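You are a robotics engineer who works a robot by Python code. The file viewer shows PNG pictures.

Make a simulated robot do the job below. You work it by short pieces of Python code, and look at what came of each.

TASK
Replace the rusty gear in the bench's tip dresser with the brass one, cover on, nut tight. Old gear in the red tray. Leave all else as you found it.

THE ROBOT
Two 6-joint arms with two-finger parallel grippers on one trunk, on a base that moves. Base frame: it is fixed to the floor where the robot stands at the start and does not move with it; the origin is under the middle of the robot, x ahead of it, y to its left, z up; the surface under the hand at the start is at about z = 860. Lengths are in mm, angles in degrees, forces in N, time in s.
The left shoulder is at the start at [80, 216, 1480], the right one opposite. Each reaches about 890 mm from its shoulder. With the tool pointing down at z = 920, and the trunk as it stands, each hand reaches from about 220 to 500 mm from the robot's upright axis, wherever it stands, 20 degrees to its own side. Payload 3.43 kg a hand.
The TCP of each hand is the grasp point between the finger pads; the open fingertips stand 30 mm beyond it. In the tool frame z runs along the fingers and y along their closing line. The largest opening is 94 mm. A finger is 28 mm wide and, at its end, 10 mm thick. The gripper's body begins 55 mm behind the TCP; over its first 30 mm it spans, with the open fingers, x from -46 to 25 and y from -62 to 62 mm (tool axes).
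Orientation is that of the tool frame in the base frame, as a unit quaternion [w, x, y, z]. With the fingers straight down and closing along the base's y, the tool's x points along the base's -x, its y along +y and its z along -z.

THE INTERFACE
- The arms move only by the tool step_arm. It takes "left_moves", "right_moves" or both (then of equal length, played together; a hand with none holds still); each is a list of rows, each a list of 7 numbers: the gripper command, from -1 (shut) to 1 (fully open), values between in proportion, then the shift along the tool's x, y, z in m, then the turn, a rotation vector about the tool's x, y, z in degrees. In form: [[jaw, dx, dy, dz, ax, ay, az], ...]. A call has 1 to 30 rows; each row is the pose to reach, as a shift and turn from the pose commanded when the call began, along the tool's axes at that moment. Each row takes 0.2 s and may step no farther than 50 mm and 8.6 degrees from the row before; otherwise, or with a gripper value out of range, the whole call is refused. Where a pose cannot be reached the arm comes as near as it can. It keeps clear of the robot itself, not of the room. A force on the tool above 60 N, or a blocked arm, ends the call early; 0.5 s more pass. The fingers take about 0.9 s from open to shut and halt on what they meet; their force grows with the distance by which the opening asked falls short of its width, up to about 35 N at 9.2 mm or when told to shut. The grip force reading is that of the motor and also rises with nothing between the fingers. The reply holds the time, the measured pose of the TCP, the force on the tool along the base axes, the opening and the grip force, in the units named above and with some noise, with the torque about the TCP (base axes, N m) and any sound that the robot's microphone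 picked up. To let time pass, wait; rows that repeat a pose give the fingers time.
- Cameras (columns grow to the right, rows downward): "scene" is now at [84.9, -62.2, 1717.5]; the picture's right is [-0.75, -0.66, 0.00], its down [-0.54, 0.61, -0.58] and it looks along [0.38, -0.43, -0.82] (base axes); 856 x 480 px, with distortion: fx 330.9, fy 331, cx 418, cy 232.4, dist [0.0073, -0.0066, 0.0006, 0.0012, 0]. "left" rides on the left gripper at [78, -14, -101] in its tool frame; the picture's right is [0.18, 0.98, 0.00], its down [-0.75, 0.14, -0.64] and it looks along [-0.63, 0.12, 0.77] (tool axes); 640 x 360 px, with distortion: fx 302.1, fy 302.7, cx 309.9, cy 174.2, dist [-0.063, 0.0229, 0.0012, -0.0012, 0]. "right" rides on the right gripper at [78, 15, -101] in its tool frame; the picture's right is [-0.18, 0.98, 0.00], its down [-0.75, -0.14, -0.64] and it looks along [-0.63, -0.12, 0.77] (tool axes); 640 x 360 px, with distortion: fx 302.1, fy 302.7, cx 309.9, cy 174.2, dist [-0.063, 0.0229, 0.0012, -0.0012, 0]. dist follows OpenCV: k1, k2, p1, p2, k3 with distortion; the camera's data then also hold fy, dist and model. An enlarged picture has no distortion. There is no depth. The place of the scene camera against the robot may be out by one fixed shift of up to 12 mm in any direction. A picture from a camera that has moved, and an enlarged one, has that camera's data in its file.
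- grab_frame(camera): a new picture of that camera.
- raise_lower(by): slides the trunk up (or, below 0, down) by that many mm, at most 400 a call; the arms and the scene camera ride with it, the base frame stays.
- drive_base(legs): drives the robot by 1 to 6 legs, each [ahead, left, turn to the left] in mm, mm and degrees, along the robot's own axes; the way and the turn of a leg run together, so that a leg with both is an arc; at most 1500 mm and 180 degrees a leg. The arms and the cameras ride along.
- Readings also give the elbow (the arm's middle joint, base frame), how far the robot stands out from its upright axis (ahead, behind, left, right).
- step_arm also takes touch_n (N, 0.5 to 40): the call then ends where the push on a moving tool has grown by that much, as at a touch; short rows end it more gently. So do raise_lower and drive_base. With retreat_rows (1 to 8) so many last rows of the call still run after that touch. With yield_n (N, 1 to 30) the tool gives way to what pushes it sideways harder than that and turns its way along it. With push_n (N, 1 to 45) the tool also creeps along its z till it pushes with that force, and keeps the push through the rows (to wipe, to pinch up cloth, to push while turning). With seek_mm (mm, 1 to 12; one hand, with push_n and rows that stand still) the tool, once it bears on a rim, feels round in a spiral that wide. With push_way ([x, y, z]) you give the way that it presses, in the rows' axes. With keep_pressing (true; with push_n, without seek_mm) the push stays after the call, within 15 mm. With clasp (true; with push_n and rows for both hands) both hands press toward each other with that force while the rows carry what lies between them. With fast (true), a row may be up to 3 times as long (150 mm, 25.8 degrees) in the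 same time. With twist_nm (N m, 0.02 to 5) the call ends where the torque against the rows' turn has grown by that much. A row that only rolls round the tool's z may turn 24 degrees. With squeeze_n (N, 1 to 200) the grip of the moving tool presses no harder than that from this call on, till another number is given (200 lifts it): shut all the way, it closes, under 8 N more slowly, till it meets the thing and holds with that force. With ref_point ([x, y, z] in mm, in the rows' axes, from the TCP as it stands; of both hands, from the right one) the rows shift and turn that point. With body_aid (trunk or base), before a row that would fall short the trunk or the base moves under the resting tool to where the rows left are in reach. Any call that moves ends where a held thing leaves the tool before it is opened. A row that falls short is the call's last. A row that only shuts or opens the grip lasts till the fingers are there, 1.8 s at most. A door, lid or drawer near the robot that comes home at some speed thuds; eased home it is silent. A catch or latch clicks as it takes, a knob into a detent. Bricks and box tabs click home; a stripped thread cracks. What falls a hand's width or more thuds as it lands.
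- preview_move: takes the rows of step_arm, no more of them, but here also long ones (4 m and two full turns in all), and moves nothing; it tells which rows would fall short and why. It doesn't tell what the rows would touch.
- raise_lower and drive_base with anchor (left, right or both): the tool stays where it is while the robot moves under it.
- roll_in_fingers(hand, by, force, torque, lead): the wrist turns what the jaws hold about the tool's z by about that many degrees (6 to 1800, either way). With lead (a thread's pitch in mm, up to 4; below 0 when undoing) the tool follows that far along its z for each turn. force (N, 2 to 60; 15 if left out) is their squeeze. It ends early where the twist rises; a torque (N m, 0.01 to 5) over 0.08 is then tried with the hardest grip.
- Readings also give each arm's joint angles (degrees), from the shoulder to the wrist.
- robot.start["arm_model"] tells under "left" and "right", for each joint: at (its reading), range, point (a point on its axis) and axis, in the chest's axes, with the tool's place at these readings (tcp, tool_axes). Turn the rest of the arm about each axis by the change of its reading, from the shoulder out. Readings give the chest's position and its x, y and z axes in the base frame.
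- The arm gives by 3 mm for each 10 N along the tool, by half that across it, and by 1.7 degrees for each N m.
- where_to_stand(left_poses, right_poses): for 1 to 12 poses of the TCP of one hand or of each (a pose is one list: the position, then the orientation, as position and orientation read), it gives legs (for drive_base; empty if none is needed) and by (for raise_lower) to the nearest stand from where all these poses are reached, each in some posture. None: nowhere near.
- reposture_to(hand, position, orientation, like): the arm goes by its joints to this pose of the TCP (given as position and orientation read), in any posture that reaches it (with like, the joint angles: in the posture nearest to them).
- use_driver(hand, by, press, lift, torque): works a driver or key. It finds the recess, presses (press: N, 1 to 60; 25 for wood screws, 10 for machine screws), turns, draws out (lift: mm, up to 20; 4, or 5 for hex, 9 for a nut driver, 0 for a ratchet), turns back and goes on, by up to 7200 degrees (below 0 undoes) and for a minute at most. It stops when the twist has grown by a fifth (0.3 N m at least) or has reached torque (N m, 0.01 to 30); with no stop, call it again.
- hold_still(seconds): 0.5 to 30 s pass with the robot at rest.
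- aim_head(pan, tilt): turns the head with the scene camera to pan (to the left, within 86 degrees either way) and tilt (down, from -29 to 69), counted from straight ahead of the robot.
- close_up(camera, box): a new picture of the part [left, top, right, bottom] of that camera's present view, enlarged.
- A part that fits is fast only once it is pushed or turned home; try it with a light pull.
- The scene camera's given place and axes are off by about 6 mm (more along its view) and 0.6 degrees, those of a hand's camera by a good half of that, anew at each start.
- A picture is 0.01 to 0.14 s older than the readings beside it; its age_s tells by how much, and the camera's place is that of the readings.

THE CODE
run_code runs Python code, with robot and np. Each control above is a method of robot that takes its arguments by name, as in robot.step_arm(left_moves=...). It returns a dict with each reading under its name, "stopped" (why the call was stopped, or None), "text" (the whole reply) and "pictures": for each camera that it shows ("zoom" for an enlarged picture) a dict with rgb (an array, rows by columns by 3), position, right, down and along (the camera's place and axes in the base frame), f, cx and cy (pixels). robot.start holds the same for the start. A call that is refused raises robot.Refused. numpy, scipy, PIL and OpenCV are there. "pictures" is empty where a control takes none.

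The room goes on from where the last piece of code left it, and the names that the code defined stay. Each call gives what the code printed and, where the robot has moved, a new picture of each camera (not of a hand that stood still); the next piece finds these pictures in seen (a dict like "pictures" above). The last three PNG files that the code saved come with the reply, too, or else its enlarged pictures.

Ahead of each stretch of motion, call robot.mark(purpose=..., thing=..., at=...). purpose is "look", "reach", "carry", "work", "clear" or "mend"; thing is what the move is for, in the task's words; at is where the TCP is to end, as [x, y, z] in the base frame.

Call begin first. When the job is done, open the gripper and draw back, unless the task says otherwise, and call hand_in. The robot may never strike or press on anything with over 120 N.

Request:
begin()

```text
The code runs in /workdir/runs/start0.
time_s: 0.0
left_position: [522.3, -98.3, 1078.8]
left_orientation: [0.0, 0.0, 1.0, 0.0]
left_contact_force: [1.0, 0.4, -0.2]
left_torque: [0.03, 0.01, 0.01]
left_opening: 94.1
left_gripper_force: 0.1
left_joint angles: [-35.4, 34.1, 0.0, 77.8, 0.0, -112.0, 35.3]
left_elbow: [271.3, 78.2, 1201.6]
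right_position: [386.1, -448.8, 1013.2]
right_orientation: [0.0, 0.0, 1.0, 0.0]
right_contact_force: [0.5, 0.2, 0.6]
right_torque: [-0.03, 0.05, -0.02]
right_opening: 94.0
right_gripper_force: 0.1
right_joint angles: [37.2, 6.6, 0.0, 106.9, 0.0, -113.6, -37.2]
right_elbow: [143.4, -262.3, 1125.1]
trunk travel left (down, up): [-812.0, 28.0]
robot x, y, heading: [1.8, -0.3, 0.1]
stands out: [576.0, 332.0, 313.0, 510.0]
chest position: [-0.1, -0.4, 1480.9]
chest axes: [[1.0, 0.0, -0.0002], [0.0, 1.0, 0.0001], [0.0002, -0.0001, 1.0]]
head pan, tilt: [-48.7, 54.8]
at 0 s; pictures: scene, right, left
```

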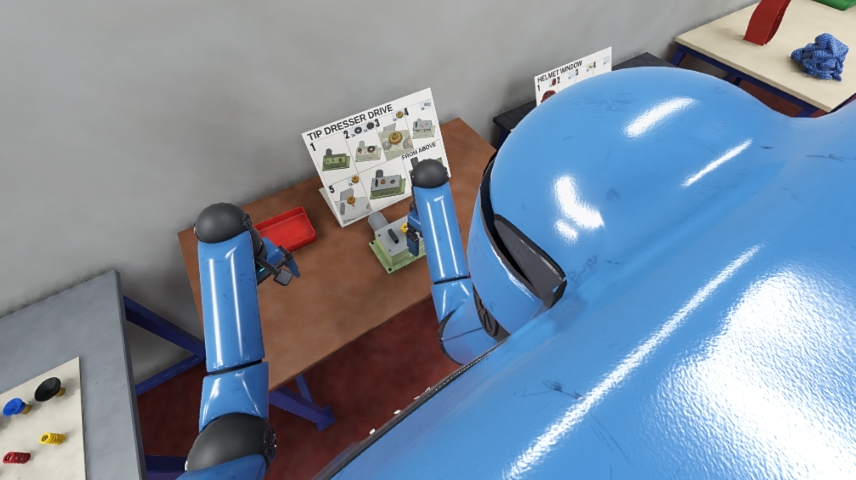

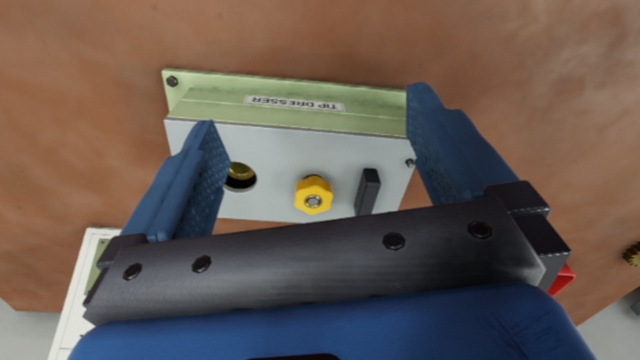

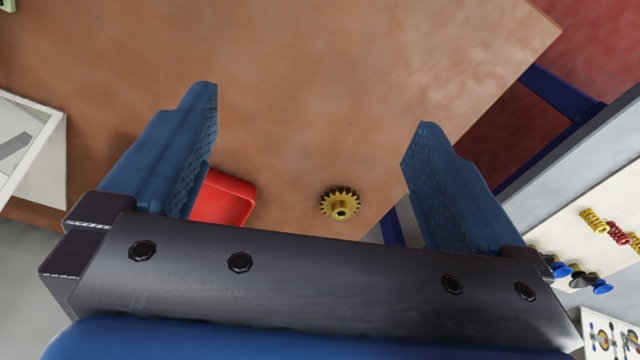

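```python
from PIL import Image
import json
def save(p,name):
    Image.fromarray(np.asarray(p['rgb']).astype(np.uint8)).save(name)
r=robot.close_up(camera='scene',box=[295,80,465,230])
print(r['text']); z1=r['pictures']['zoom']; print({k:v for k,v in z1.items() if k!='rgb'}, z1['rgb'].shape)
save(z1,'z1.png')
r=robot.close_up(camera='scene',box=[350,195,460,285])
z2=r['pictures']['zoom']; save(z2,'z2.png')
print(robot.start.keys())
for k,p in robot.start['pictures'].items(): print(k,{a:v for a,v in p.items() if a!='rgb'})
print(robot.start['arm_model'])
```

```text
3.19 times; it has an f, cx and cy of its own
{'position': array([  84.9,  -62.2, 1717.5]), 'right': array([-7.513e-01, -6.599e-01,  1.000e-04]), 'down': array([-0.5396,  0.6143, -0.5757]), 'along': array([ 0.3799, -0.4326, -0.8177]), 'f': 1056.9, 'cx': 549.5, 'cy': 486.6, 'age_s': 0.113} (479, 856, 3)
dict_keys(['stopped', 'text', 'time_s', 'left_position', 'left_orientation', 'left_contact_force', 'left_torque', 'left_opening', 'left_gripper_force', 'left_joint angles', 'left_elbow', 'right_position', 'right_orientation', 'right_contact_force', 'right_torque', 'right_opening', 'right_gripper_force', 'right_joint angles', 'right_elbow', 'trunk travel left (down, up)', 'robot x, y, heading', 'stands out', 'chest position', 'chest axes', 'head pan, tilt', 'pictures', 'arm_model'])
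scene {'position': array([  84.9,  -62.2, 1717.5]), 'right': array([-7.513e-01, -6.599e-01,  1.000e-04]), 'down': array([-0.5396,  0.6143, -0.5757]), 'along': array([ 0.3799, -0.4326, -0.8177]), 'f': 330.9, 'cx': 418.0, 'cy': 232.4, 'fy': 331.0, 'dist': array([ 0.0073, -0.0066,  0.0006,  0.0012,  0.    ]), 'model': 'radial', 'age_s': 0.113}
right {'position': array([ 308.8, -433.3, 1113. ]), 'right': array([0.1848, 0.9828, 0.0012]), 'down': array([ 0.7531, -0.1424,  0.6424]), 'along': array([ 0.6315, -0.1177, -0.7664]), 'f': 302.1, 'cx': 309.9, 'cy': 174.2, 'fy': 302.7, 'dist': array([-0.063 ,  0.0229,  0.0012, -0.0012,  0.    ]), 'model': 'radial', 'age_s': 0.1}
left {'position': array([ 446.2, -113.8, 1180.7]), 'right': array([-0.1837,  0.983 ,  0.0021]), 'down': array([0.7532, 0.1394, 0.6429]), 'along': array([ 0.6316,  0.1197, -0.7659]), 'f': 302.1, 'cx': 309.9, 'cy': 174.2, 'fy': 302.7, 'dist': array([-0.063 ,  0.0229,  0.0012, -0.0012,  0.    ]), 'model': 'radial', 'age_s': 0.107}
{'left': {'at': [-35.36, 34.13, 0.0, 77.83, -0.01, -111.95, 35.33], 'range': [[-107.0, 107.0], [-66.0, 124.0], [0.0, 0.0], [2.0, 147.0], [-164.0, 164.0], [-115.0, 115.0], [-172.0, 172.0]], 'point': [[79.7, 215.8, 102.1], [79.7, 215.8, 0.2], [129.4, 180.5, -89.8], [270.6, 80.4, -279.0], [358.7, 17.8, -275.3], [522.0, -98.0, -194.5], [522.1, -98.0, -264.5]], 'axis': [[-0.0002, 0.0001, 1.0], [-0.5787, -0.8156, 0.0], [0.0, 0.0, 0.0], [-0.5787, -0.8156, 0.0], [-0.7563, 0.5367, -0.3741], [-0.5786, -0.8156, -0.0002], [-0.0003, 0.0, 1.0]], 'slides': [False, False, False, False, False, False, False], 'tcp': [522.1, -98.0, -399.5], 'tool_axes': [[-1.0, 0.0005, -0.0003], [0.0005, 1.0, 0.0], [0.0003, 0.0, -1.0]]}, 'right': {'at': [37.19, 6.63, 0.0, 106.95, 0.0, -113.59, -37.19], 'range': [[-107.0, 107.0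], [-66.0, 124.0], [0.0, 0.0], [2.0, 147.0], [-164.0, 164.0], [-115.0, 115.0], [-172.0, 172.0]], 'point': [[79.7, -215.4, 102.1], [79.7, -215.4, 0.3], [89.7, -223.1, -107.7], [142.4, -263.0, -355.5], [228.4, -328.3, -348.7], [386.0, -447.9, -262.3], [386.0, -447.9, -332.3]], 'axis': [[0.0002, -0.0001, -1.0], [-0.6045, -0.7966, 0.0], [0.0, 0.0, 0.0], [-0.6045, -0.7966, 0.0], [0.73, -0.554, 0.4003], [-0.6045, -0.7966, 0.0], [0.0001, -0.0001, -1.0]], 'slides': [False, False, False, False, False, False, False], 'tcp': [386.0, -447.9, -467.3], 'tool_axes': [[-1.0, 0.0, -0.0001], [0.0, 1.0, -0.0001], [0.0001, -0.0001, -1.0]]}}
at 0 s; pictures: z1.png, z2.png
```

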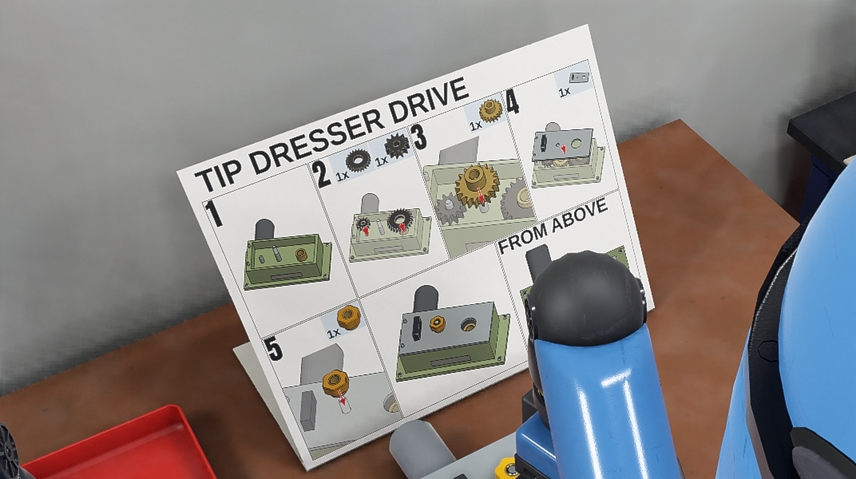

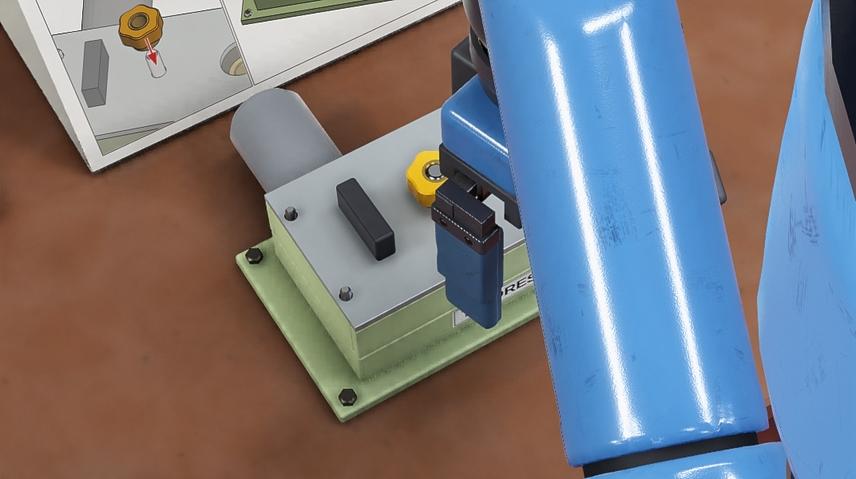

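```python
def zoom(cam,box,name):
    r=robot.close_up(camera=cam,box=box); z=r['pictures']['zoom']; save(z,name); print(name,r['text']); return z
z3=zoom('scene',[305,120,385,180],'z3.png')
z4=zoom('scene',[370,95,450,165],'z4.png')
z5=zoom('scene',[325,160,415,225],'z5.png')
```

```text
z3.png 7.98 times; it has an f, cx and cy of its own
z4.png 6.85 times; it has an f, cx and cy of its own
z5.png 7.37 times; it has an f, cx and cy of its own
at 0 s; pictures: z3.png, z4.png, z5.png
```

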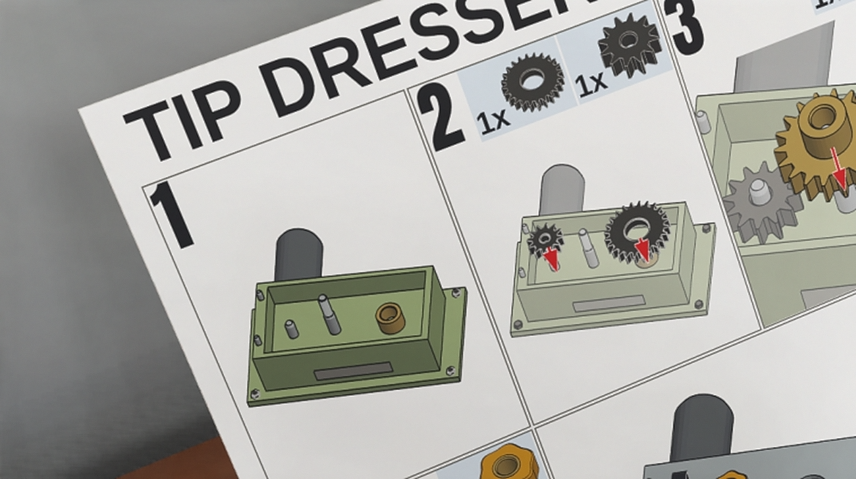

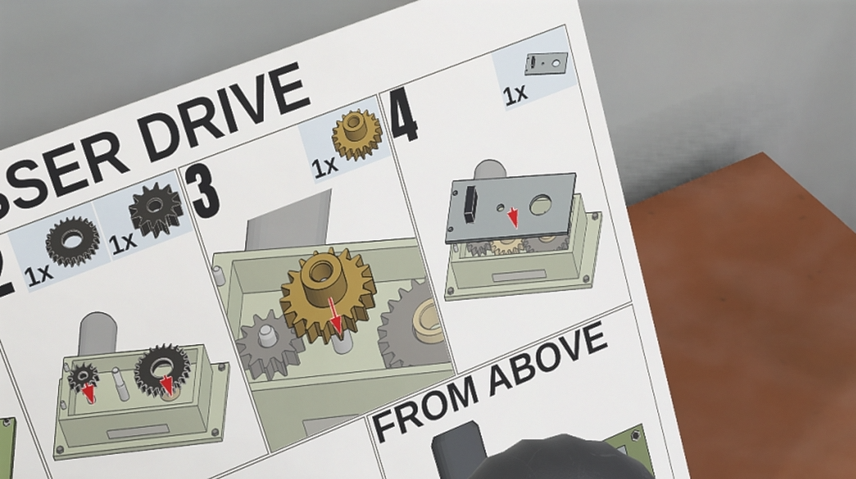

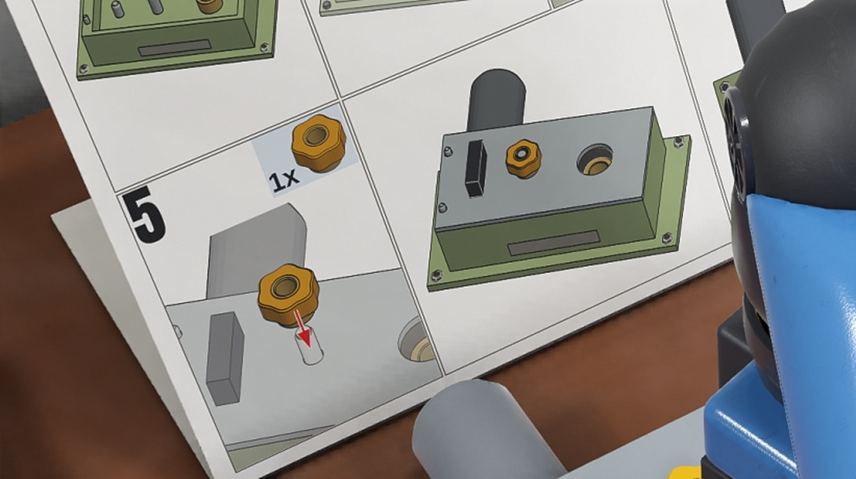

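```python
zr1=zoom('right',[150,50,440,230],'zr1.png')
zr2=zoom('right',[280,150,420,230],'zr2.png')
zl1=zoom('left',[290,175,390,235],'zl1.png')
```

```text
zr1.png 1.95 times; it has an f, cx and cy of its own
zr2.png 4.45 times; it has an f, cx and cy of its own
zl1.png 5.94 times; it has an f, cx and cy of its own
at 0 s; pictures: zr1.png, zr2.png, zl1.png
```

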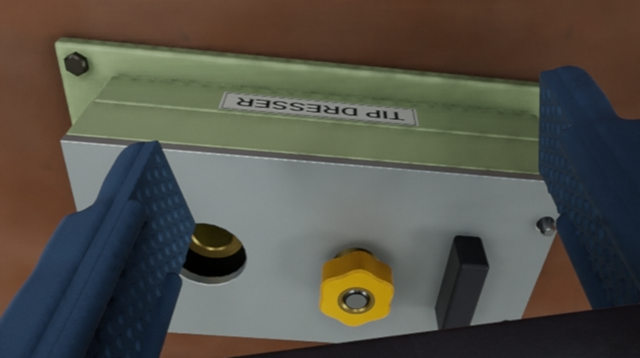

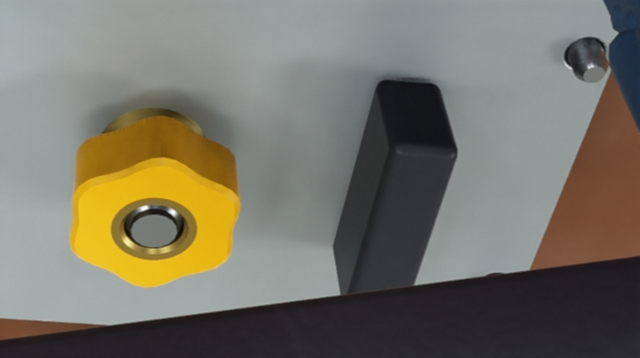

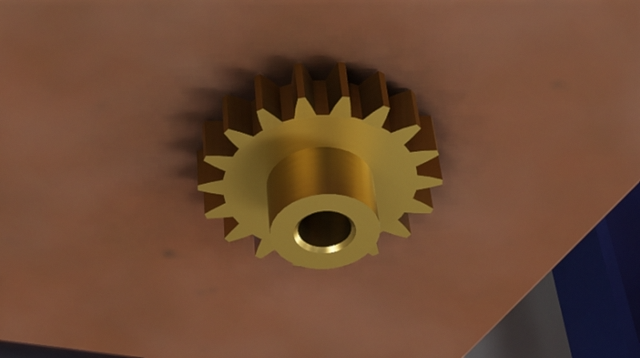

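```python
import cv2
from scipy.spatial.transform import Rotation as Rot
def ray(p,u,v):
    if 'dist' in p:
        K=np.array([[p['f'],0,p['cx']],[0,p.get('fy',p['f']),p['cy']],[0,0,1]])
        x,y=cv2.undistortPoints(np.array([[[u,v]]],float),K,np.asarray(p['dist'],float))[0,0]
    else:
        x=(u-p['cx'])/p['f']; y=(v-p['cy'])/p['f']
    d=x*np.asarray(p['right'])+y*np.asarray(p['down'])+np.asarray(p['along'])
    return np.asarray(p['position'],float), d/np.linalg.norm(d)
def onz(p,u,v,z):
    o,d=ray(p,u,v); return o+d*(z-o[2])/d[2]
def tri(*obs):
    A=np.zeros((3,3));b=np.zeros(3);rs=[]
    for p,u,v in obs:
        o,d=ray(p,u,v);M=np.eye(3)-np.outer(d,d);A+=M;b+=M@o;rs.append((o,M))
    X=np.linalg.solve(A,b); return X.round(1),[round(float(np.linalg.norm(M@(X-o))),1) for o,M in rs]
def proj(p,X):
    X=np.atleast_2d(X)-np.asarray(p['position'])
    c=np.stack([X@p['right'],X@p['down'],X@p['along']],1)
    if 'dist' in p:
        K=np.array([[p['f'],0,p['cx']],[0,p.get('fy',p['f']),p['cy']],[0,0,1]])
        return cv2.projectPoints(c,np.zeros(3),np.zeros(3),K,np.asarray(p['dist'],float))[0][:,0]
    return np.stack([p['f']*c[:,0]/c[:,2]+p['cx'],p['f']*c[:,1]/c[:,2]+p['cy']],1)
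np.set_printoptions(precision=2,suppress=True)
S=robot.start['pictures']
print('stud top',tri((z2,434,171),(zr2,154,230)))
print('dowel near',tri((z2,346,290),(zr2,593,74)))
print('handle near top right',tri((z2,375,241),(zr2,456,153)))
print('handle near top left',tri((z2,395,232),(zr2,391,149)))
print('base corner',onz(zr1,56,41,866),onz(z2,343,419,866),onz(z2,236,257,866))
for z in (905,910,915,920):
    print(z,'cover', onz(z2,357,329,z),onz(z2,265,195,z),onz(zr1,61,140,z),onz(zr1,540,180,z),onz(zr1,172,333,z))
print('gear',onz(zl1,320,183,870),onz(zl1,325,231,885))
print('tray',[onz(S['scene'],u,v,885) for u,v in [(301,207),(316,237),(255,224),(290,250)]])
print('table',[onz(S['scene'],u,v,860) for u,v in [(179,233),(459,118),(270,389),(430,296)]])
print('card',[onz(S['scene'],u,v,860) for u,v in [(343,227),(319,189)]])
zr3=zoom('right',[560,220,640,300],'zr3.png')
z6=zoom('scene',[170,170,350,330],'z6.png')
z7=zoom('scene',[395,205,435,250],'z7.png')
```

```text
stud top (array([ 484.2, -464.3,  937.8]), [1.8, 1.8])
dowel near (array([ 471.4, -382. ,  927.2]), [2.0, 2.0])
handle near top right (array([ 475. , -408.8,  939.3]), [2.5, 2.5])
handle near top left (array([ 471. , -419.9,  939.9]), [2.2, 2.2])
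base corner [ 377.12 -572.03  866.  ] [ 447.1  -347.62  866.  ] [ 566.96 -382.38  866.  ]
905 cover [ 462.73 -378.45  905.  ] [ 562.89 -407.62  905.  ] [ 403.47 -568.04  905.  ] [ 458.35 -379.77  905.  ] [ 519.92 -567.41  905.  ]
910 cover [ 460.4  -376.51  910.  ] [ 559.95 -405.5   910.  ] [ 401.19 -564.8   910.  ] [ 454.75 -381.06  910.  ] [ 514.84 -564.19  910.  ]
915 cover [ 458.08 -374.56  915.  ] [ 557.01 -403.37  915.  ] [ 398.92 -561.56  915.  ] [ 451.16 -382.35  915.  ] [ 509.77 -560.96  915.  ]
920 cover [ 455.75 -372.62  920.  ] [ 554.06 -401.24  920.  ] [ 396.64 -558.32  920.  ] [ 447.56 -383.63  920.  ] [ 504.69 -557.74  920.  ]
gear [753.97 -10.02 870.  ] [755.02  -9.73 885.  ]
tray [array([ 824.45, -327.32,  885.  ]), array([ 694.  , -284.61,  885.  ]), array([ 876.82, -189.79,  885.  ]), array([ 714.94, -204.14,  885.  ])]
table [array([1050.73,  -14.82,  860.  ]), array([  740.9 , -1068.78,   860.  ]), array([447.74,  57.85, 860.  ]), array([ 315.01, -374.94,  860.  ])]
card [array([ 678.01, -373.03,  860.  ]), array([ 865.47, -426.89,  860.  ])]
zr3.png 4.28 times; it has an f, cx and cy of its own
z6.png 3.00 times; it has an f, cx and cy of its own
z7.png 10.65 times; it has an f, cx and cy of its own
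at 0 s; pictures: zr3.png, z6.png, z7.png
```

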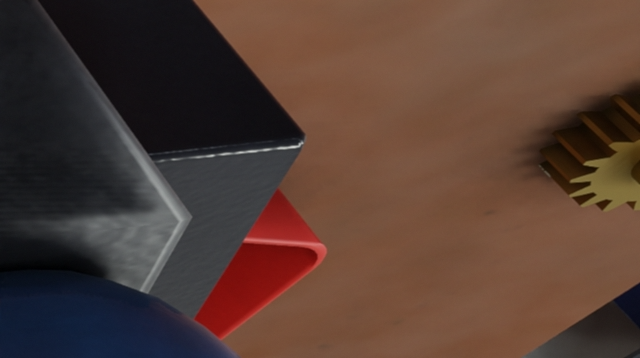

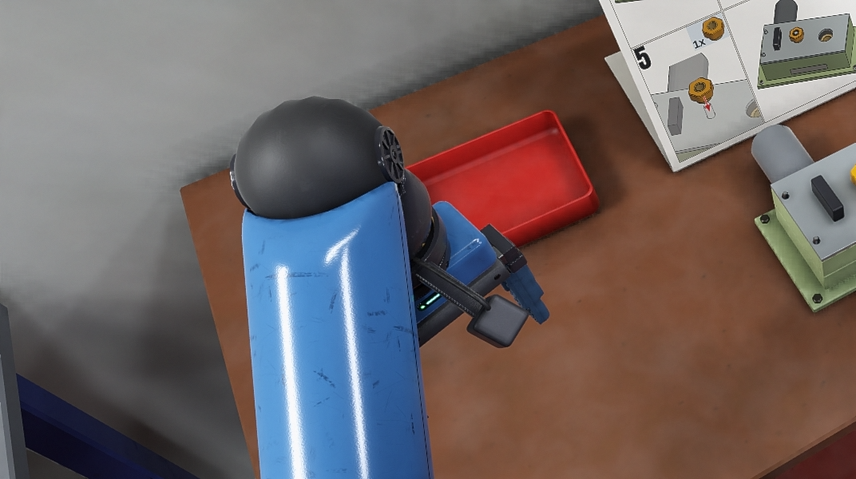

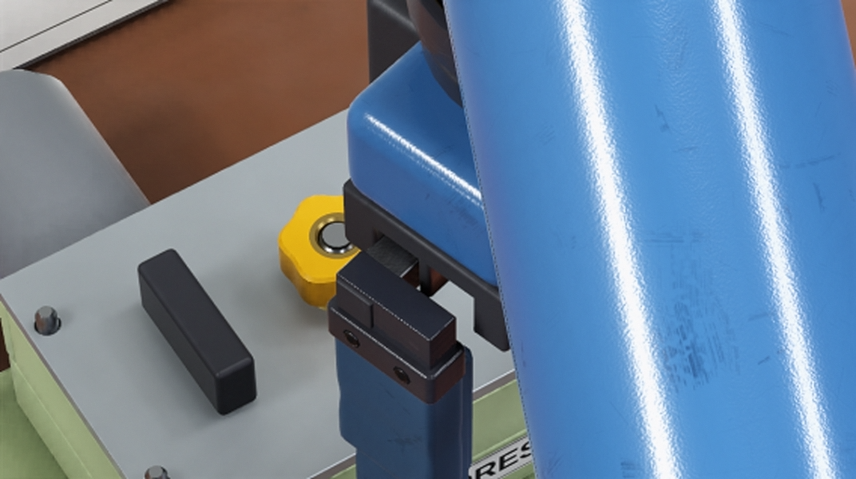

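```python
def Rdown(yaw):
    return Rot.from_euler('z',yaw,degrees=True)*Rot.from_quat([0,1,0,0])
def q_of(R):
    x,y,z,w=R.as_quat(); return [float(w),float(x),float(y),float(z)]
def R_of(q): return Rot.from_quat([q[1],q[2],q[3],q[0]])
def pose(p,yaw): return [float(a) for a in p]+q_of(Rdown(yaw))
print('leg foot',onz(S['scene'],325,420,0))
L=[pose([484,-464,915],-60),pose([484,-464,1010],-60),pose([760,-220,905],-25),pose([760,-220,990],-25),pose([754,-10,903],0),pose([754,-10,990],0)]
Rr=[pose([484,-464,950],-16),pose([496,-421,950],-16),pose([496,-421,1010],-16),pose([380,-650,895],-16),pose([400,-680,1010],-16)]
print(robot.where_to_stand(left_poses=L,right_poses=Rr))
z8=zoom('scene',[230,290,480,480],'z8.png')
```

```text
leg foot [514.38  88.34   0.  ]
{'stopped': None, 'text': 'legs: [[225.0, -150.0, 0.0], [0.0, 0.0, -30.0]]\nby: 0.0', 'legs': [[225.0, -150.0, 0.0], [0.0, 0.0, -30.0]], 'by': 0.0, 'pictures': {}}
z8.png 2.53 times; it has an f, cx and cy of its own
at 0 s; pictures: scene, z8.png
```

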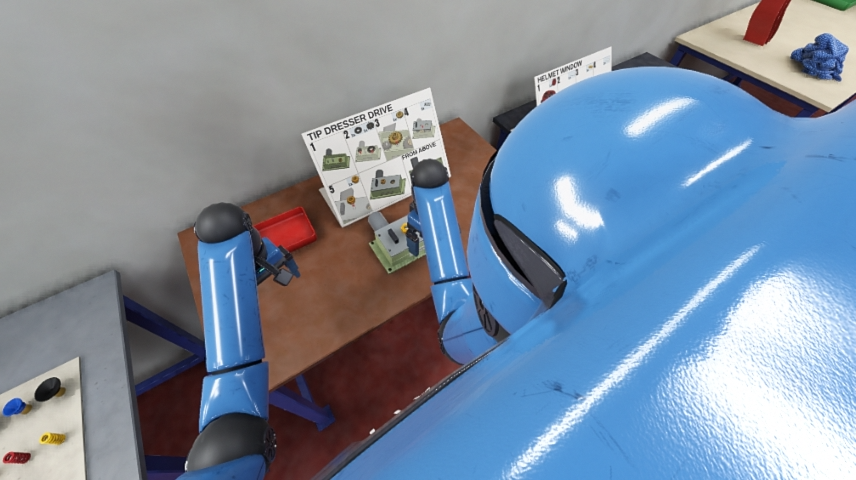

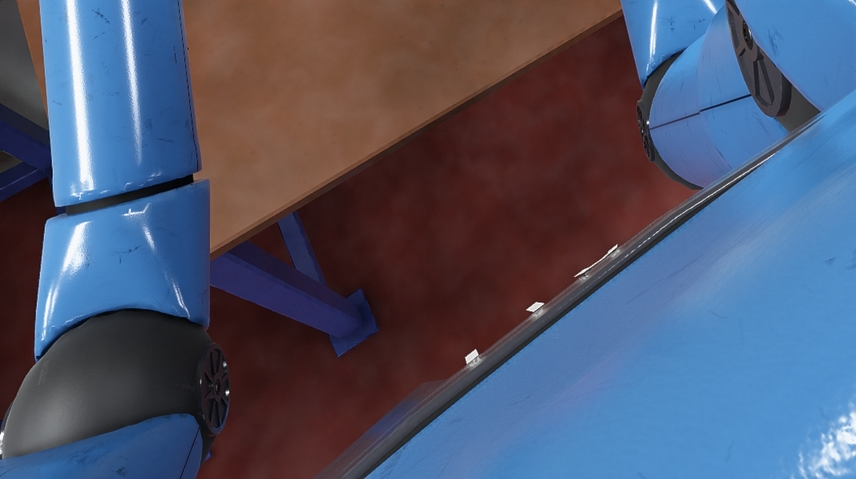

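```python
from scipy.optimize import least_squares
AM=robot.start['arm_model']
def fk(hand,q):
    m=AM[hand]; T=np.eye(4); el=None
    for i in range(7):
        ax=np.array(m['axis'][i]); 
        if i==3: el=(T@np.r_[m['point'][3],1])[:3]
        if np.linalg.norm(ax)<.5: continue
        R=Rot.from_rotvec(ax/np.linalg.norm(ax)*np.radians(q[i]-m['at'][i])).as_matrix(); p=np.array(m['point'][i])
        Ti=np.eye(4);Ti[:3,:3]=R;Ti[:3,3]=p-R@p;T=T@Ti
    return (T@np.r_[m['tcp'],1])[:3],T[:3,:3]@np.array(m['tool_axes']).T,el
def ik(hand,p,yaw,base,cz=1480):
    Rb=Rot.from_euler('z',base[2],degrees=True)
    pc=Rb.inv().apply(np.array(p,float)-[base[0],base[1],cz]); Rc=(Rb.inv()*Rdown(yaw))
    def f(q):
        P,R,_=fk(hand,q); return np.r_[P-pc,200*(Rot.from_matrix(R)*Rc.inv()).as_rotvec(),q[2]]
    s=least_squares(f,AM[hand]['at']); return s.x.round(0),round(float(np.linalg.norm(s.fun)),1)
for base,cz in [((110,-170,-30),1480),((110,-170,-30),1450),((130,-170,-25),1470),((100,-140,-35),1480)]:
    print(base,cz,'edge dist',411-(base[0]*.956-base[1]*.293))
    for h,p,y in [('left',[484,-464,915],-60),('left',[484,-464,1010],-60),('left',[750,-220,900],-25),('left',[754,-10,903],0),('right',[484,-464,950],-16),('right',[496,-421,1010],-16),('right',[380,-640,895],-16),('right',[370,-700,1000],-16)]:
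        print('  ',h,p,ik(h,p,y,base,cz))
```

```text
(110, -170, -30) 1480 edge dist 256.03
   left [484, -464, 915] (array([-36.,  21.,   0.,  69.,   0., -90.,   6.]), 0.0)
   left [484, -464, 1010] (array([ -36.,   22.,   -0.,   85.,    0., -107.,    6.]), 0.0)
   left [750, -220, 900] (array([  7.,  26.,   0.,  59.,  -0., -85.,  -2.]), 0.0)
   left [754, -10, 903] (array([ 32.,  19.,  -0.,  71.,  -0., -89.,  -2.]), 0.0)
   right [484, -464, 950] (array([ -21.,   10.,   -0.,   91.,    0., -101.,    7.]), 0.0)
   right [496, -421, 1010] (array([ -27.,   13.,    0.,   98.,    0., -111.,   13.]), 0.0)
   right [380, -640, 895] (array([  8.,   6.,  -0.,  86.,   0., -92., -22.]), 0.0)
   right [370, -700, 1000] (array([  15.,   12.,    0.,   97.,    0., -109.,  -29.]), 0.0)
(110, -170, -30) 1450 edge dist 256.03
   left [484, -464, 915] (array([-36.,  21.,  -0.,  75.,   0., -96.,   6.]), 0.0)
   left [484, -464, 1010] (array([ -36.,   23.,    0.,   89.,    0., -112.,    6.]), 0.0)
   left [750, -220, 900] (array([  7.,  25.,  -0.,  66.,  -0., -91.,  -2.]), 0.0)
   left [754, -10, 903] (array([ 32.,  18.,   0.,  77.,  -0., -95.,  -2.]), 0.0)
   right [484, -464, 950] (array([ -21.,   11.,    0.,   96.,    0., -106.,    7.]), 0.0)
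   right [496, -421, 1010] (array([ -27.,   14.,   -0.,  102.,    0., -116.,   13.]), 0.0)
   right [380, -640, 895] (array([  8.,   6.,  -0.,  92.,   0., -98., -22.]), 0.0)
   right [370, -700, 1000] (array([  15.,   14.,    0.,  101.,    0., -115.,  -29.]), 0.0)
(130, -170, -25) 1470 edge dist 236.91
   left [484, -464, 915] (array([-42.,  23.,  -0.,  68.,   0., -91.,   7.]), 0.0)
   left [484, -464, 1010] (array([ -42.,   24.,    0.,   84.,    0., -108.,    7.]), 0.0)
   left [750, -220, 900] (array([  0.,  25.,   0.,  62.,  -0., -87.,  -0.]), 0.0)
   left [754, -10, 903] (array([ 25.,  17.,  -0.,  75.,  -0., -92.,   0.]), 0.0)
   right [484, -464, 950] (array([ -15.,    4.,   -0.,  101.,    0., -105.,    6.]), 0.0)
   right [496, -421, 1010] (array([ -22.,    7.,   -0.,  108.,    0., -115.,   13.]), 0.0)
   right [380, -640, 895] (array([ 17.,   1.,   0.,  94.,   0., -95., -26.]), 0.0)
   right [370, -700, 1000] (array([  24.,    8.,    0.,  104.,    0., -113.,  -33.]), 0.0)
(100, -140, -35) 1480 edge dist 274.38
   left [484, -464, 915] (array([-32.,  23.,   0.,  66.,   0., -89.,   7.]), 0.0)
   left [484, -464, 1010] (array([ -32.,   24.,   -0.,   82.,   -0., -106.,    7.]), 0.0)
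   left [750, -220, 900] (array([ 10.,  26.,  -0.,  58.,  -0., -85.,  -0.]), 0.0)
   left [754, -10, 903] (array([ 35.,  18.,  -0.,  72.,  -0., -90.,   0.]), 0.0)
   right [484, -464, 950] (array([-22.,  16.,  -0.,  83.,   0., -99.,   3.]), 0.0)
   right [496, -421, 1010] (array([ -28.,   18.,    0.,   91.,    0., -109.,    9.]), 0.0)
   right [380, -640, 895] (array([  4.,  13.,   0.,  77.,   0., -90., -23.]), 0.0)
   right [370, -700, 1000] (array([  11.,   19.,   -0.,   87.,    0., -106.,  -30.]), 0.0)
at 0 s; pictures: none, as the robot has not moved
```

```python
robot.mark(purpose='reach',thing='nut of the tip dresser',at=[491,-505,1079])
r=robot.drive_base(legs=[[135,-118,-31]])
print(r['text'])
r=robot.aim_head(pan=5,tilt=60)
print(r['text']); st=r
```

```text
time_s: 2.5
left_position: [495.0, -506.1, 1079.4]
left_orientation: [-0.001, 0.27, 0.963, 0.001]
left_contact_force: [0.3, 0.3, 0.0]
left_torque: [-0.01, 0.01, 0.02]
left_opening: 94.1
left_gripper_force: 0.0
left_joint angles: [-35.4, 34.1, 0.0, 77.8, 0.0, -112.0, 35.3]
left_elbow: [373.8, -222.5, 1200.6]
right_position: [196.6, -735.9, 1011.8]
right_orientation: [-0.001, 0.269, 0.963, 0.002]
right_contact_force: [-0.3, 0.1, 0.0]
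right_torque: [0.01, 0.04, 0.02]
right_opening: 94.0
right_gripper_force: 0.1
right_joint angles: [37.2, 6.7, 0.0, 106.9, 0.0, -113.6, -37.2]
right_elbow: [83.1, -448.5, 1123.7]
trunk travel left (down, up): [-812.0, 28.0]
robot x, y, heading: [96.3, -154.0, -31.1]
stands out: [576.0, 387.0, 335.0, 511.0]
chest position: [98.7, -152.6, 1480.0]
chest axes: [[0.855, -0.5186, -0.0008], [0.5186, 0.855, 0.001], [0.0002, -0.0012, 1.0]]
head pan, tilt: [-48.7, 54.9]
time_s: 4.1
left_position: [494.7, -505.4, 1080.6]
left_orientation: [0.0, 0.27, 0.963, 0.0]
left_contact_force: [-0.4, 0.5, -0.1]
left_torque: [0.0, 0.04, 0.0]
left_opening: 94.1
left_gripper_force: 0.0
left_joint angles: [-35.4, 34.1, 0.0, 77.8, 0.0, -112.0, 35.3]
left_elbow: [373.8, -222.5, 1200.6]
right_position: [197.3, -734.3, 1013.0]
right_orientation: [-0.001, 0.269, 0.963, 0.001]
right_contact_force: [0.3, 0.8, -0.7]
right_torque: [-0.01, -0.01, 0.0]
right_opening: 94.0
right_gripper_force: 0.1
right_joint angles: [37.2, 6.7, 0.0, 106.9, 0.0, -113.6, -37.2]
right_elbow: [84.9, -450.4, 1123.0]
trunk travel left (down, up): [-812.0, 28.0]
robot x, y, heading: [96.3, -153.7, -31.1]
stands out: [575.0, 387.0, 335.0, 510.0]
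chest position: [99.5, -150.8, 1481.0]
chest axes: [[0.8551, -0.5184, -0.0001], [0.5184, 0.8551, 0.0], [0.0001, 0.0, 1.0]]
head pan, tilt: [4.9, 60.0]
at 4 s; pictures: scene, right, left
```

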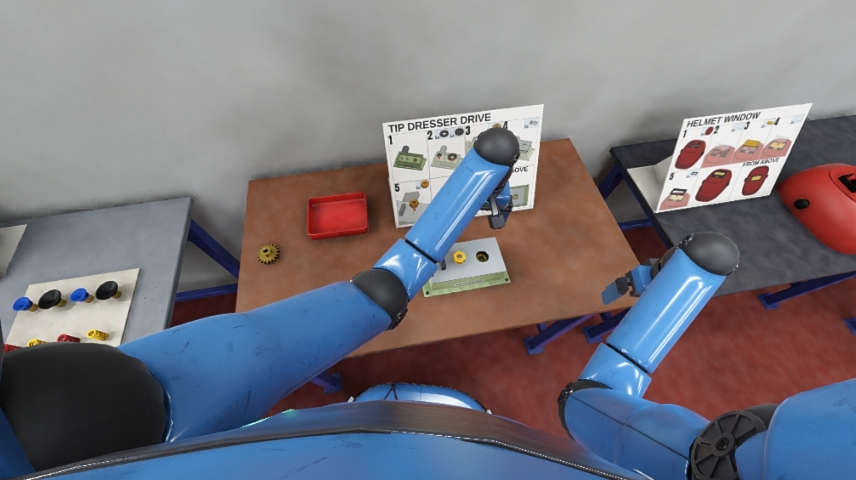

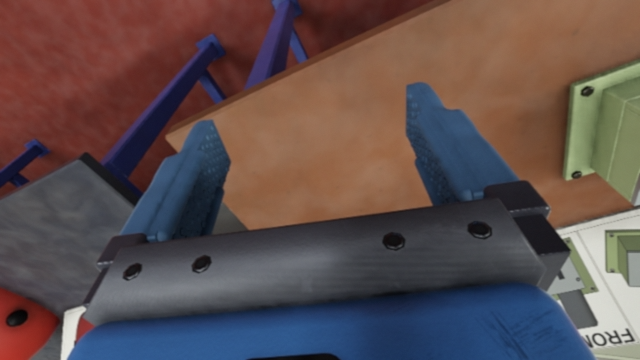

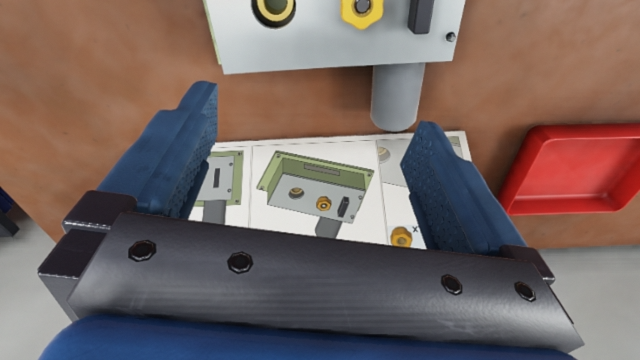

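```python
A=dict(seen)
for k in A: print(k,A[k]['position'],proj(A[k],[484.2,-464.3,937.8]))
a1=zoom('scene',[410,230,520,300],'a1.png')
a2=zoom('left',[320,0,470,84],'a2.png')
a3=zoom('scene',[240,180,390,275],'a3.png')
```

```text
scene [ 192.6 -199.5 1710.4] [[459.65 255.04]]
right [ 138.2 -680.9 1113.6] [[916.26 135.21]]
left [ 420.7 -477.  1180.6] [[355.36  22.18]]
a1.png 6.85 times; it has an f, cx and cy of its own
a2.png 4.00 times; it has an f, cx and cy of its own
a3.png 5.04 times; it has an f, cx and cy of its own
at 4 s; pictures: a1.png, a2.png, a3.png
```

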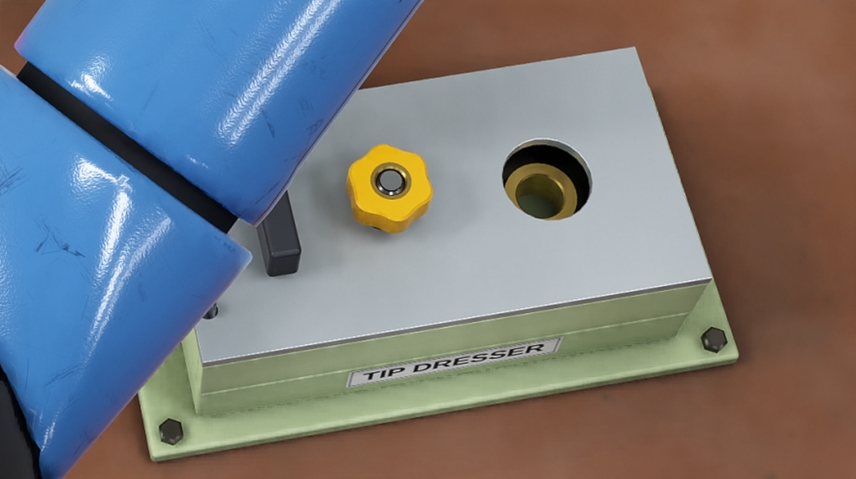

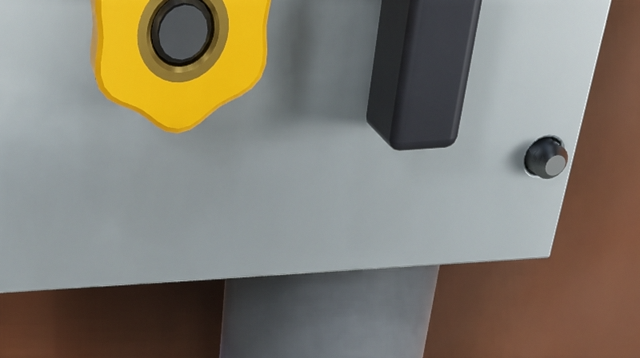

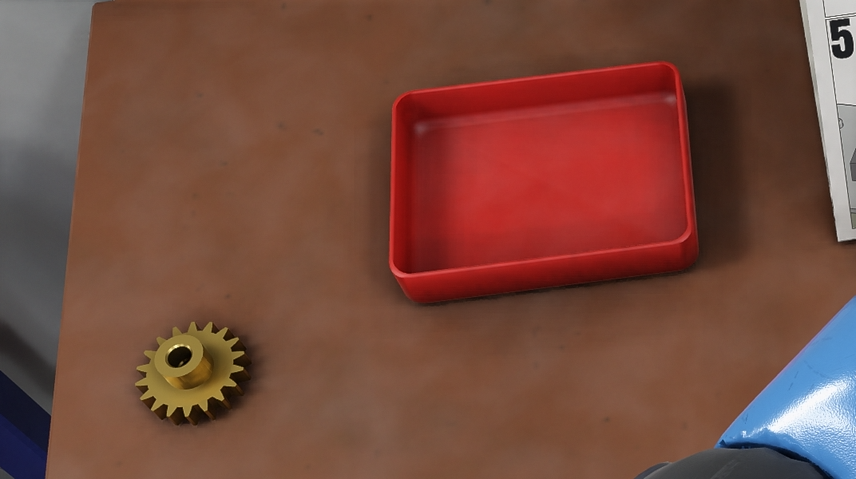

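```python
print(onz(a2,184,33,938),onz(A['left'],362,7,938),onz(a1,391,180,938),onz(zr2,154,230,938),onz(z2,434,171,938))
print(tri((a2,184,33),(a1,391,180)))
print(tri((a2,184,33),(zr2,154,230)))
print(tri((a2,184,33),(zr2,154,230),(a1,391,180),(z2,434,171)))
print('gear hub',tri((zl1,325,231),(a3,180,354)))
print('cover corner near right',tri((zr1,61,140),(a1,711,278)))
print('base corner near right',tri((zr1,56,41),(a1,738,357)), tri((zr1,56,41),(A['right'],571,85)))
print('bolt near right',tri((zr1,75,64),(a1,715,338)), tri((zr1,75,64),(A['right'],587,91)))
print('cover far right',tri((A['left'],224,74),(a1,634,47)))
print('cover far left',tri((a2,550,257),(z2,265,195)))
print({k:v for k,v in a2.items() if k!='rgb'})
```

```text
[ 475.15 -456.26  938.  ] [ 475.82 -456.96  938.  ] [ 481.01 -462.12  938.  ] [ 482.15 -462.88  938.  ] [ 485.53 -465.91  938.  ]
(array([ 473.2, -457. ,  954.2]), [1.7, 1.7])
(array([ 471.9, -459.1,  949.3]), [2.0, 2.0])
(array([ 475.5, -459.1,  948.7]), [3.3, 3.7, 1.6, 4.0])
gear hub (array([764.9,  -4.1, 875. ]), [2.2, 2.2])
cover corner near right (array([ 397.5, -557. ,  920.3]), [1.5, 1.5])
base corner near right (array([ 378.2, -571.1,  866.6]), [1.3, 1.3]) (array([ 378.2, -575.2,  858.9]), [1.0, 1.0])
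bolt near right (array([ 389.4, -568.7,  864.7]), [1.4, 1.4]) (array([ 387.2, -568.3,  866.1]), [0.8, 0.8])
cover far right (array([ 477.7, -563.9,  965.6]), [1.5, 1.5])
cover far left (array([ 544.1, -395.7,  932.6]), [2.2, 2.2])
{'position': array([ 420.7, -477. , 1180.6]), 'right': array([0.35, 0.94, 0.  ]), 'down': array([ 0.72, -0.27,  0.64]), 'along': array([ 0.6 , -0.23, -0.77]), 'f': 1207.7, 'cx': -32.2, 'cy': 720.5, 'age_s': 0.123}
at 4 s; pictures: none, as the robot has not moved
```

```python
f1=zoom('left',[110,70,270,220],'f1.png')
f2=zoom('left',[370,110,530,260],'f2.png')
def toolcam(p,s,hand):
    R=R_of(s[hand+'_orientation']); P=np.array(s[hand+'_position'])
    q=dict(p); q['position']=R.inv().apply(p['position']-P)
    for k in('right','down','along'): q[k]=R.inv().apply(p[k])
    return q
for f,sg in((f1,-1),(f2,1)):
    t=toolcam(f,st,'left'); print(t['position'],t['right'],t['down'],t['along'])
    print(proj(t,[[x,sg*47,30] for x in(-14,-7,0,7,14)]))
c=onz(a2,184,33,948)
for u,v in[(178,132),(101,90),(264,75)]:
    d=onz(a2,u,v,948)-c; print(np.hypot(*d[:2]),np.degrees(np.arctan2(d[1],d[0])))
print('handle',[onz(a2,u,v,948) for u,v in[(393,149),(454,145),(409,0),(480,0)]])
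print('cover edge',onz(a2,550,257,924),onz(A['left'],224,74,924),onz(a2,611,0,924))
```

```text
f1.png 2.33 times; it has an f, cx and cy of its own
f2.png 2.32 times; it has an f, cx and cy of its own
[  77.98  -14.21 -100.  ] [ 0.18  0.98 -0.  ] [-0.75  0.14 -0.64] [-0.63  0.12  0.77]
[[380.03 165.25]
 [379.45 137.88]
 [378.84 108.84]
 [378.19  77.99]
 [377.49  45.13]]
[  77.98  -14.21 -100.  ] [ 0.18  0.98 -0.  ] [-0.75  0.14 -0.64] [-0.63  0.12  0.77]
[[168.73 131.6 ]
 [179.36 107.96]
 [190.59  82.99]
 [202.48  56.57]
 [215.08  28.56]]
15.607612554764327 -18.067103216354216
16.107906958352824 -77.62313352795363
15.975608608899432 45.53318720311523
handle [array([ 504.19, -426.48,  948.  ]), array([ 507.39, -416.14,  948.  ]), array([ 481.48, -420.65,  948.  ]), array([ 485.69, -409.52,  948.  ])]
cover edge [ 545.93 -393.47  924.  ] [ 487.89 -582.27  924.  ] [ 500.96 -379.9   924.  ]
at 4 s; pictures: f1.png, f2.png
```

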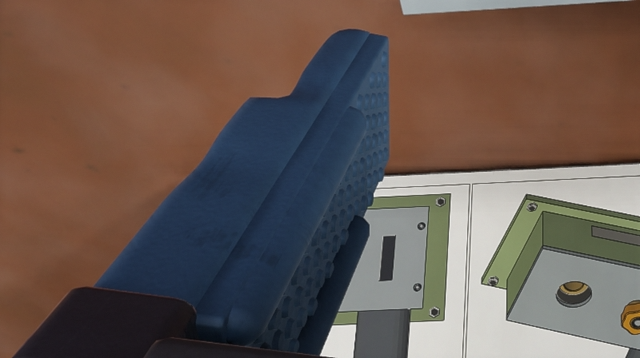

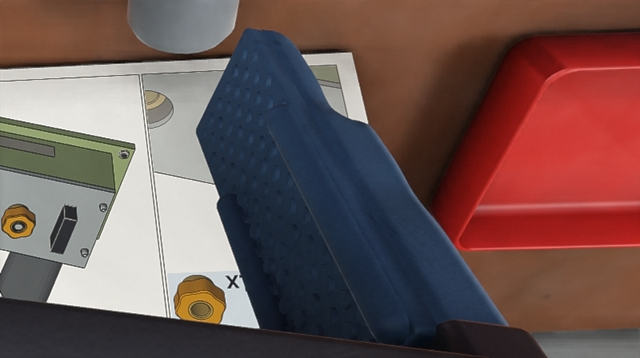

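```python
def nomcam(p,hand):
    # camera in tool frame (nominal mount)
    q=dict(p); m=MOUNT[hand]
    q.update(m); return q
MOUNT={}
for h in('left','right'):
    ts=[toolcam(S[h],robot.start,h),toolcam(A[h],st,h)]
    for t in ts: print(h,t['position'],np.round(t['along'],4).tolist())
    MOUNT[h]={k:np.mean([t[k] for t in ts],0) for k in('position','right','down','along')}
for f,pts in((f1,[(388,36),(388,170)]),(f2,[(245,29),(196,131)])):
    print([onz(nomcam(f,'left'),u,v,30) for u,v in pts])
g1=zoom('right',[160,110,280,200],'g1.png')
g2=zoom('right',[370,70,490,160],'g2.png')
```

```text
left [  76.1  -15.5 -101.9] [-0.6316, 0.1197, 0.7659]
left [  77.98  -14.21 -100.  ] [-0.6295, 0.119, 0.7679]
right [ 77.3  15.5 -99.8] [-0.6315, -0.1177, 0.7664]
right [  78.47   15.18 -100.39] [-0.6336, -0.1197, 0.7644]
[array([ 14.65, -45.79,  30.  ]), array([-16.81, -46.13,  30.  ])]
[array([13.39, 53.23, 30.  ]), array([-14.57,  53.26,  30.  ])]
g1.png 3.93 times; it has an f, cx and cy of its own
g2.png 3.85 times; it has an f, cx and cy of its own
at 4 s; pictures: g1.png, g2.png
```

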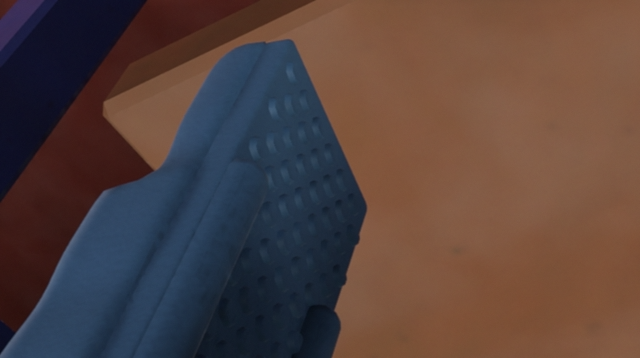

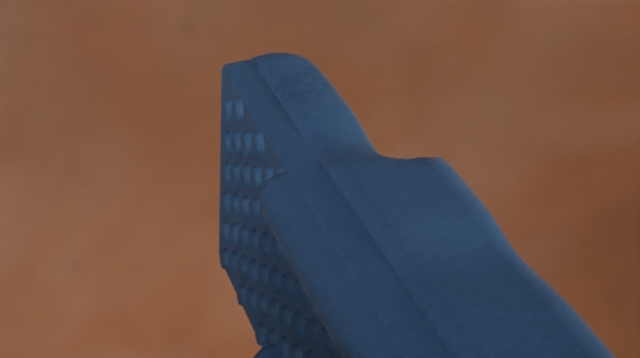

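```python
for f,pts in((g1,[(292,40),(367,209)]),(g2,[(223,65),(221,266)])):
    print([onz(nomcam(f,'right'),u,v,30) for u,v in pts])
for i in range(3):
    r=robot.grab_frame(camera='left'); print(r.keys(), r['pictures']['left']['position'], r['text'])
print(np.round(A['left']['right'],4).tolist(),np.round(A['left']['down'],4).tolist(), st['left_orientation'], st['left_position'])
for s,PP in((robot.start,S),(st,A)):
  for h in('left','right'):
    P,R,_=fk(h,s[h+'_joint angles']); C=np.array(s['chest axes']).T
    Pw=C@P+s['chest position']; Rw=C@R
    print(h,Pw,s[h+'_position'],Rw.T@(PP[h]['position']-Pw))
```

```text
[array([ 13.67, -45.44,  30.  ]), array([-13.31, -45.57,  30.  ])]
[array([14.39, 48.16, 30.  ]), array([-13.84,  48.47,  30.  ])]
dict_keys(['stopped', 'text', 'taken', 'pictures']) [ 420.7 -477.  1180.6] taken
dict_keys(['stopped', 'text', 'taken', 'pictures']) [ 420.7 -477.  1180.6] taken
dict_keys(['stopped', 'text', 'taken', 'pictures']) [ 420.7 -477.  1180.6] taken
[0.3535, 0.9354, 0.0012] [0.718, -0.2722, 0.6406] [0.0, 0.27, 0.963, 0.0] [494.7, -505.4, 1080.6]
left [ 521.31  -98.43 1080.84] [522.3, -98.3, 1078.8] [ 75.24 -15.39 -99.76]
right [ 385.46 -448.08 1013.01] [386.1, -448.8, 1013.2] [ 76.8   14.87 -99.87]
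left [ 494.55 -505.01 1081.  ] [494.7, -505.4, 1080.6] [ 77.78 -14.38 -99.5 ]
right [ 197.43 -734.33 1013.86] [197.3, -734.3, 1013.0] [ 78.33  14.97 -99.75]
at 4 s; pictures: none, as the robot has not moved
```

```python
f1=zoom('left',[160,70,260,150],'f1.png')
f2=zoom('left',[365,110,465,180],'f2.png')
a4=zoom('left',[190,0,330,85],'a4.png')
```

```text
f1.png 4.36 times; it has an f, cx and cy of its own
f2.png 5.03 times; it has an f, cx and cy of its own
a4.png 4.02 times; it has an f, cx and cy of its own
at 4 s; pictures: f1.png, f2.png, a4.png
```

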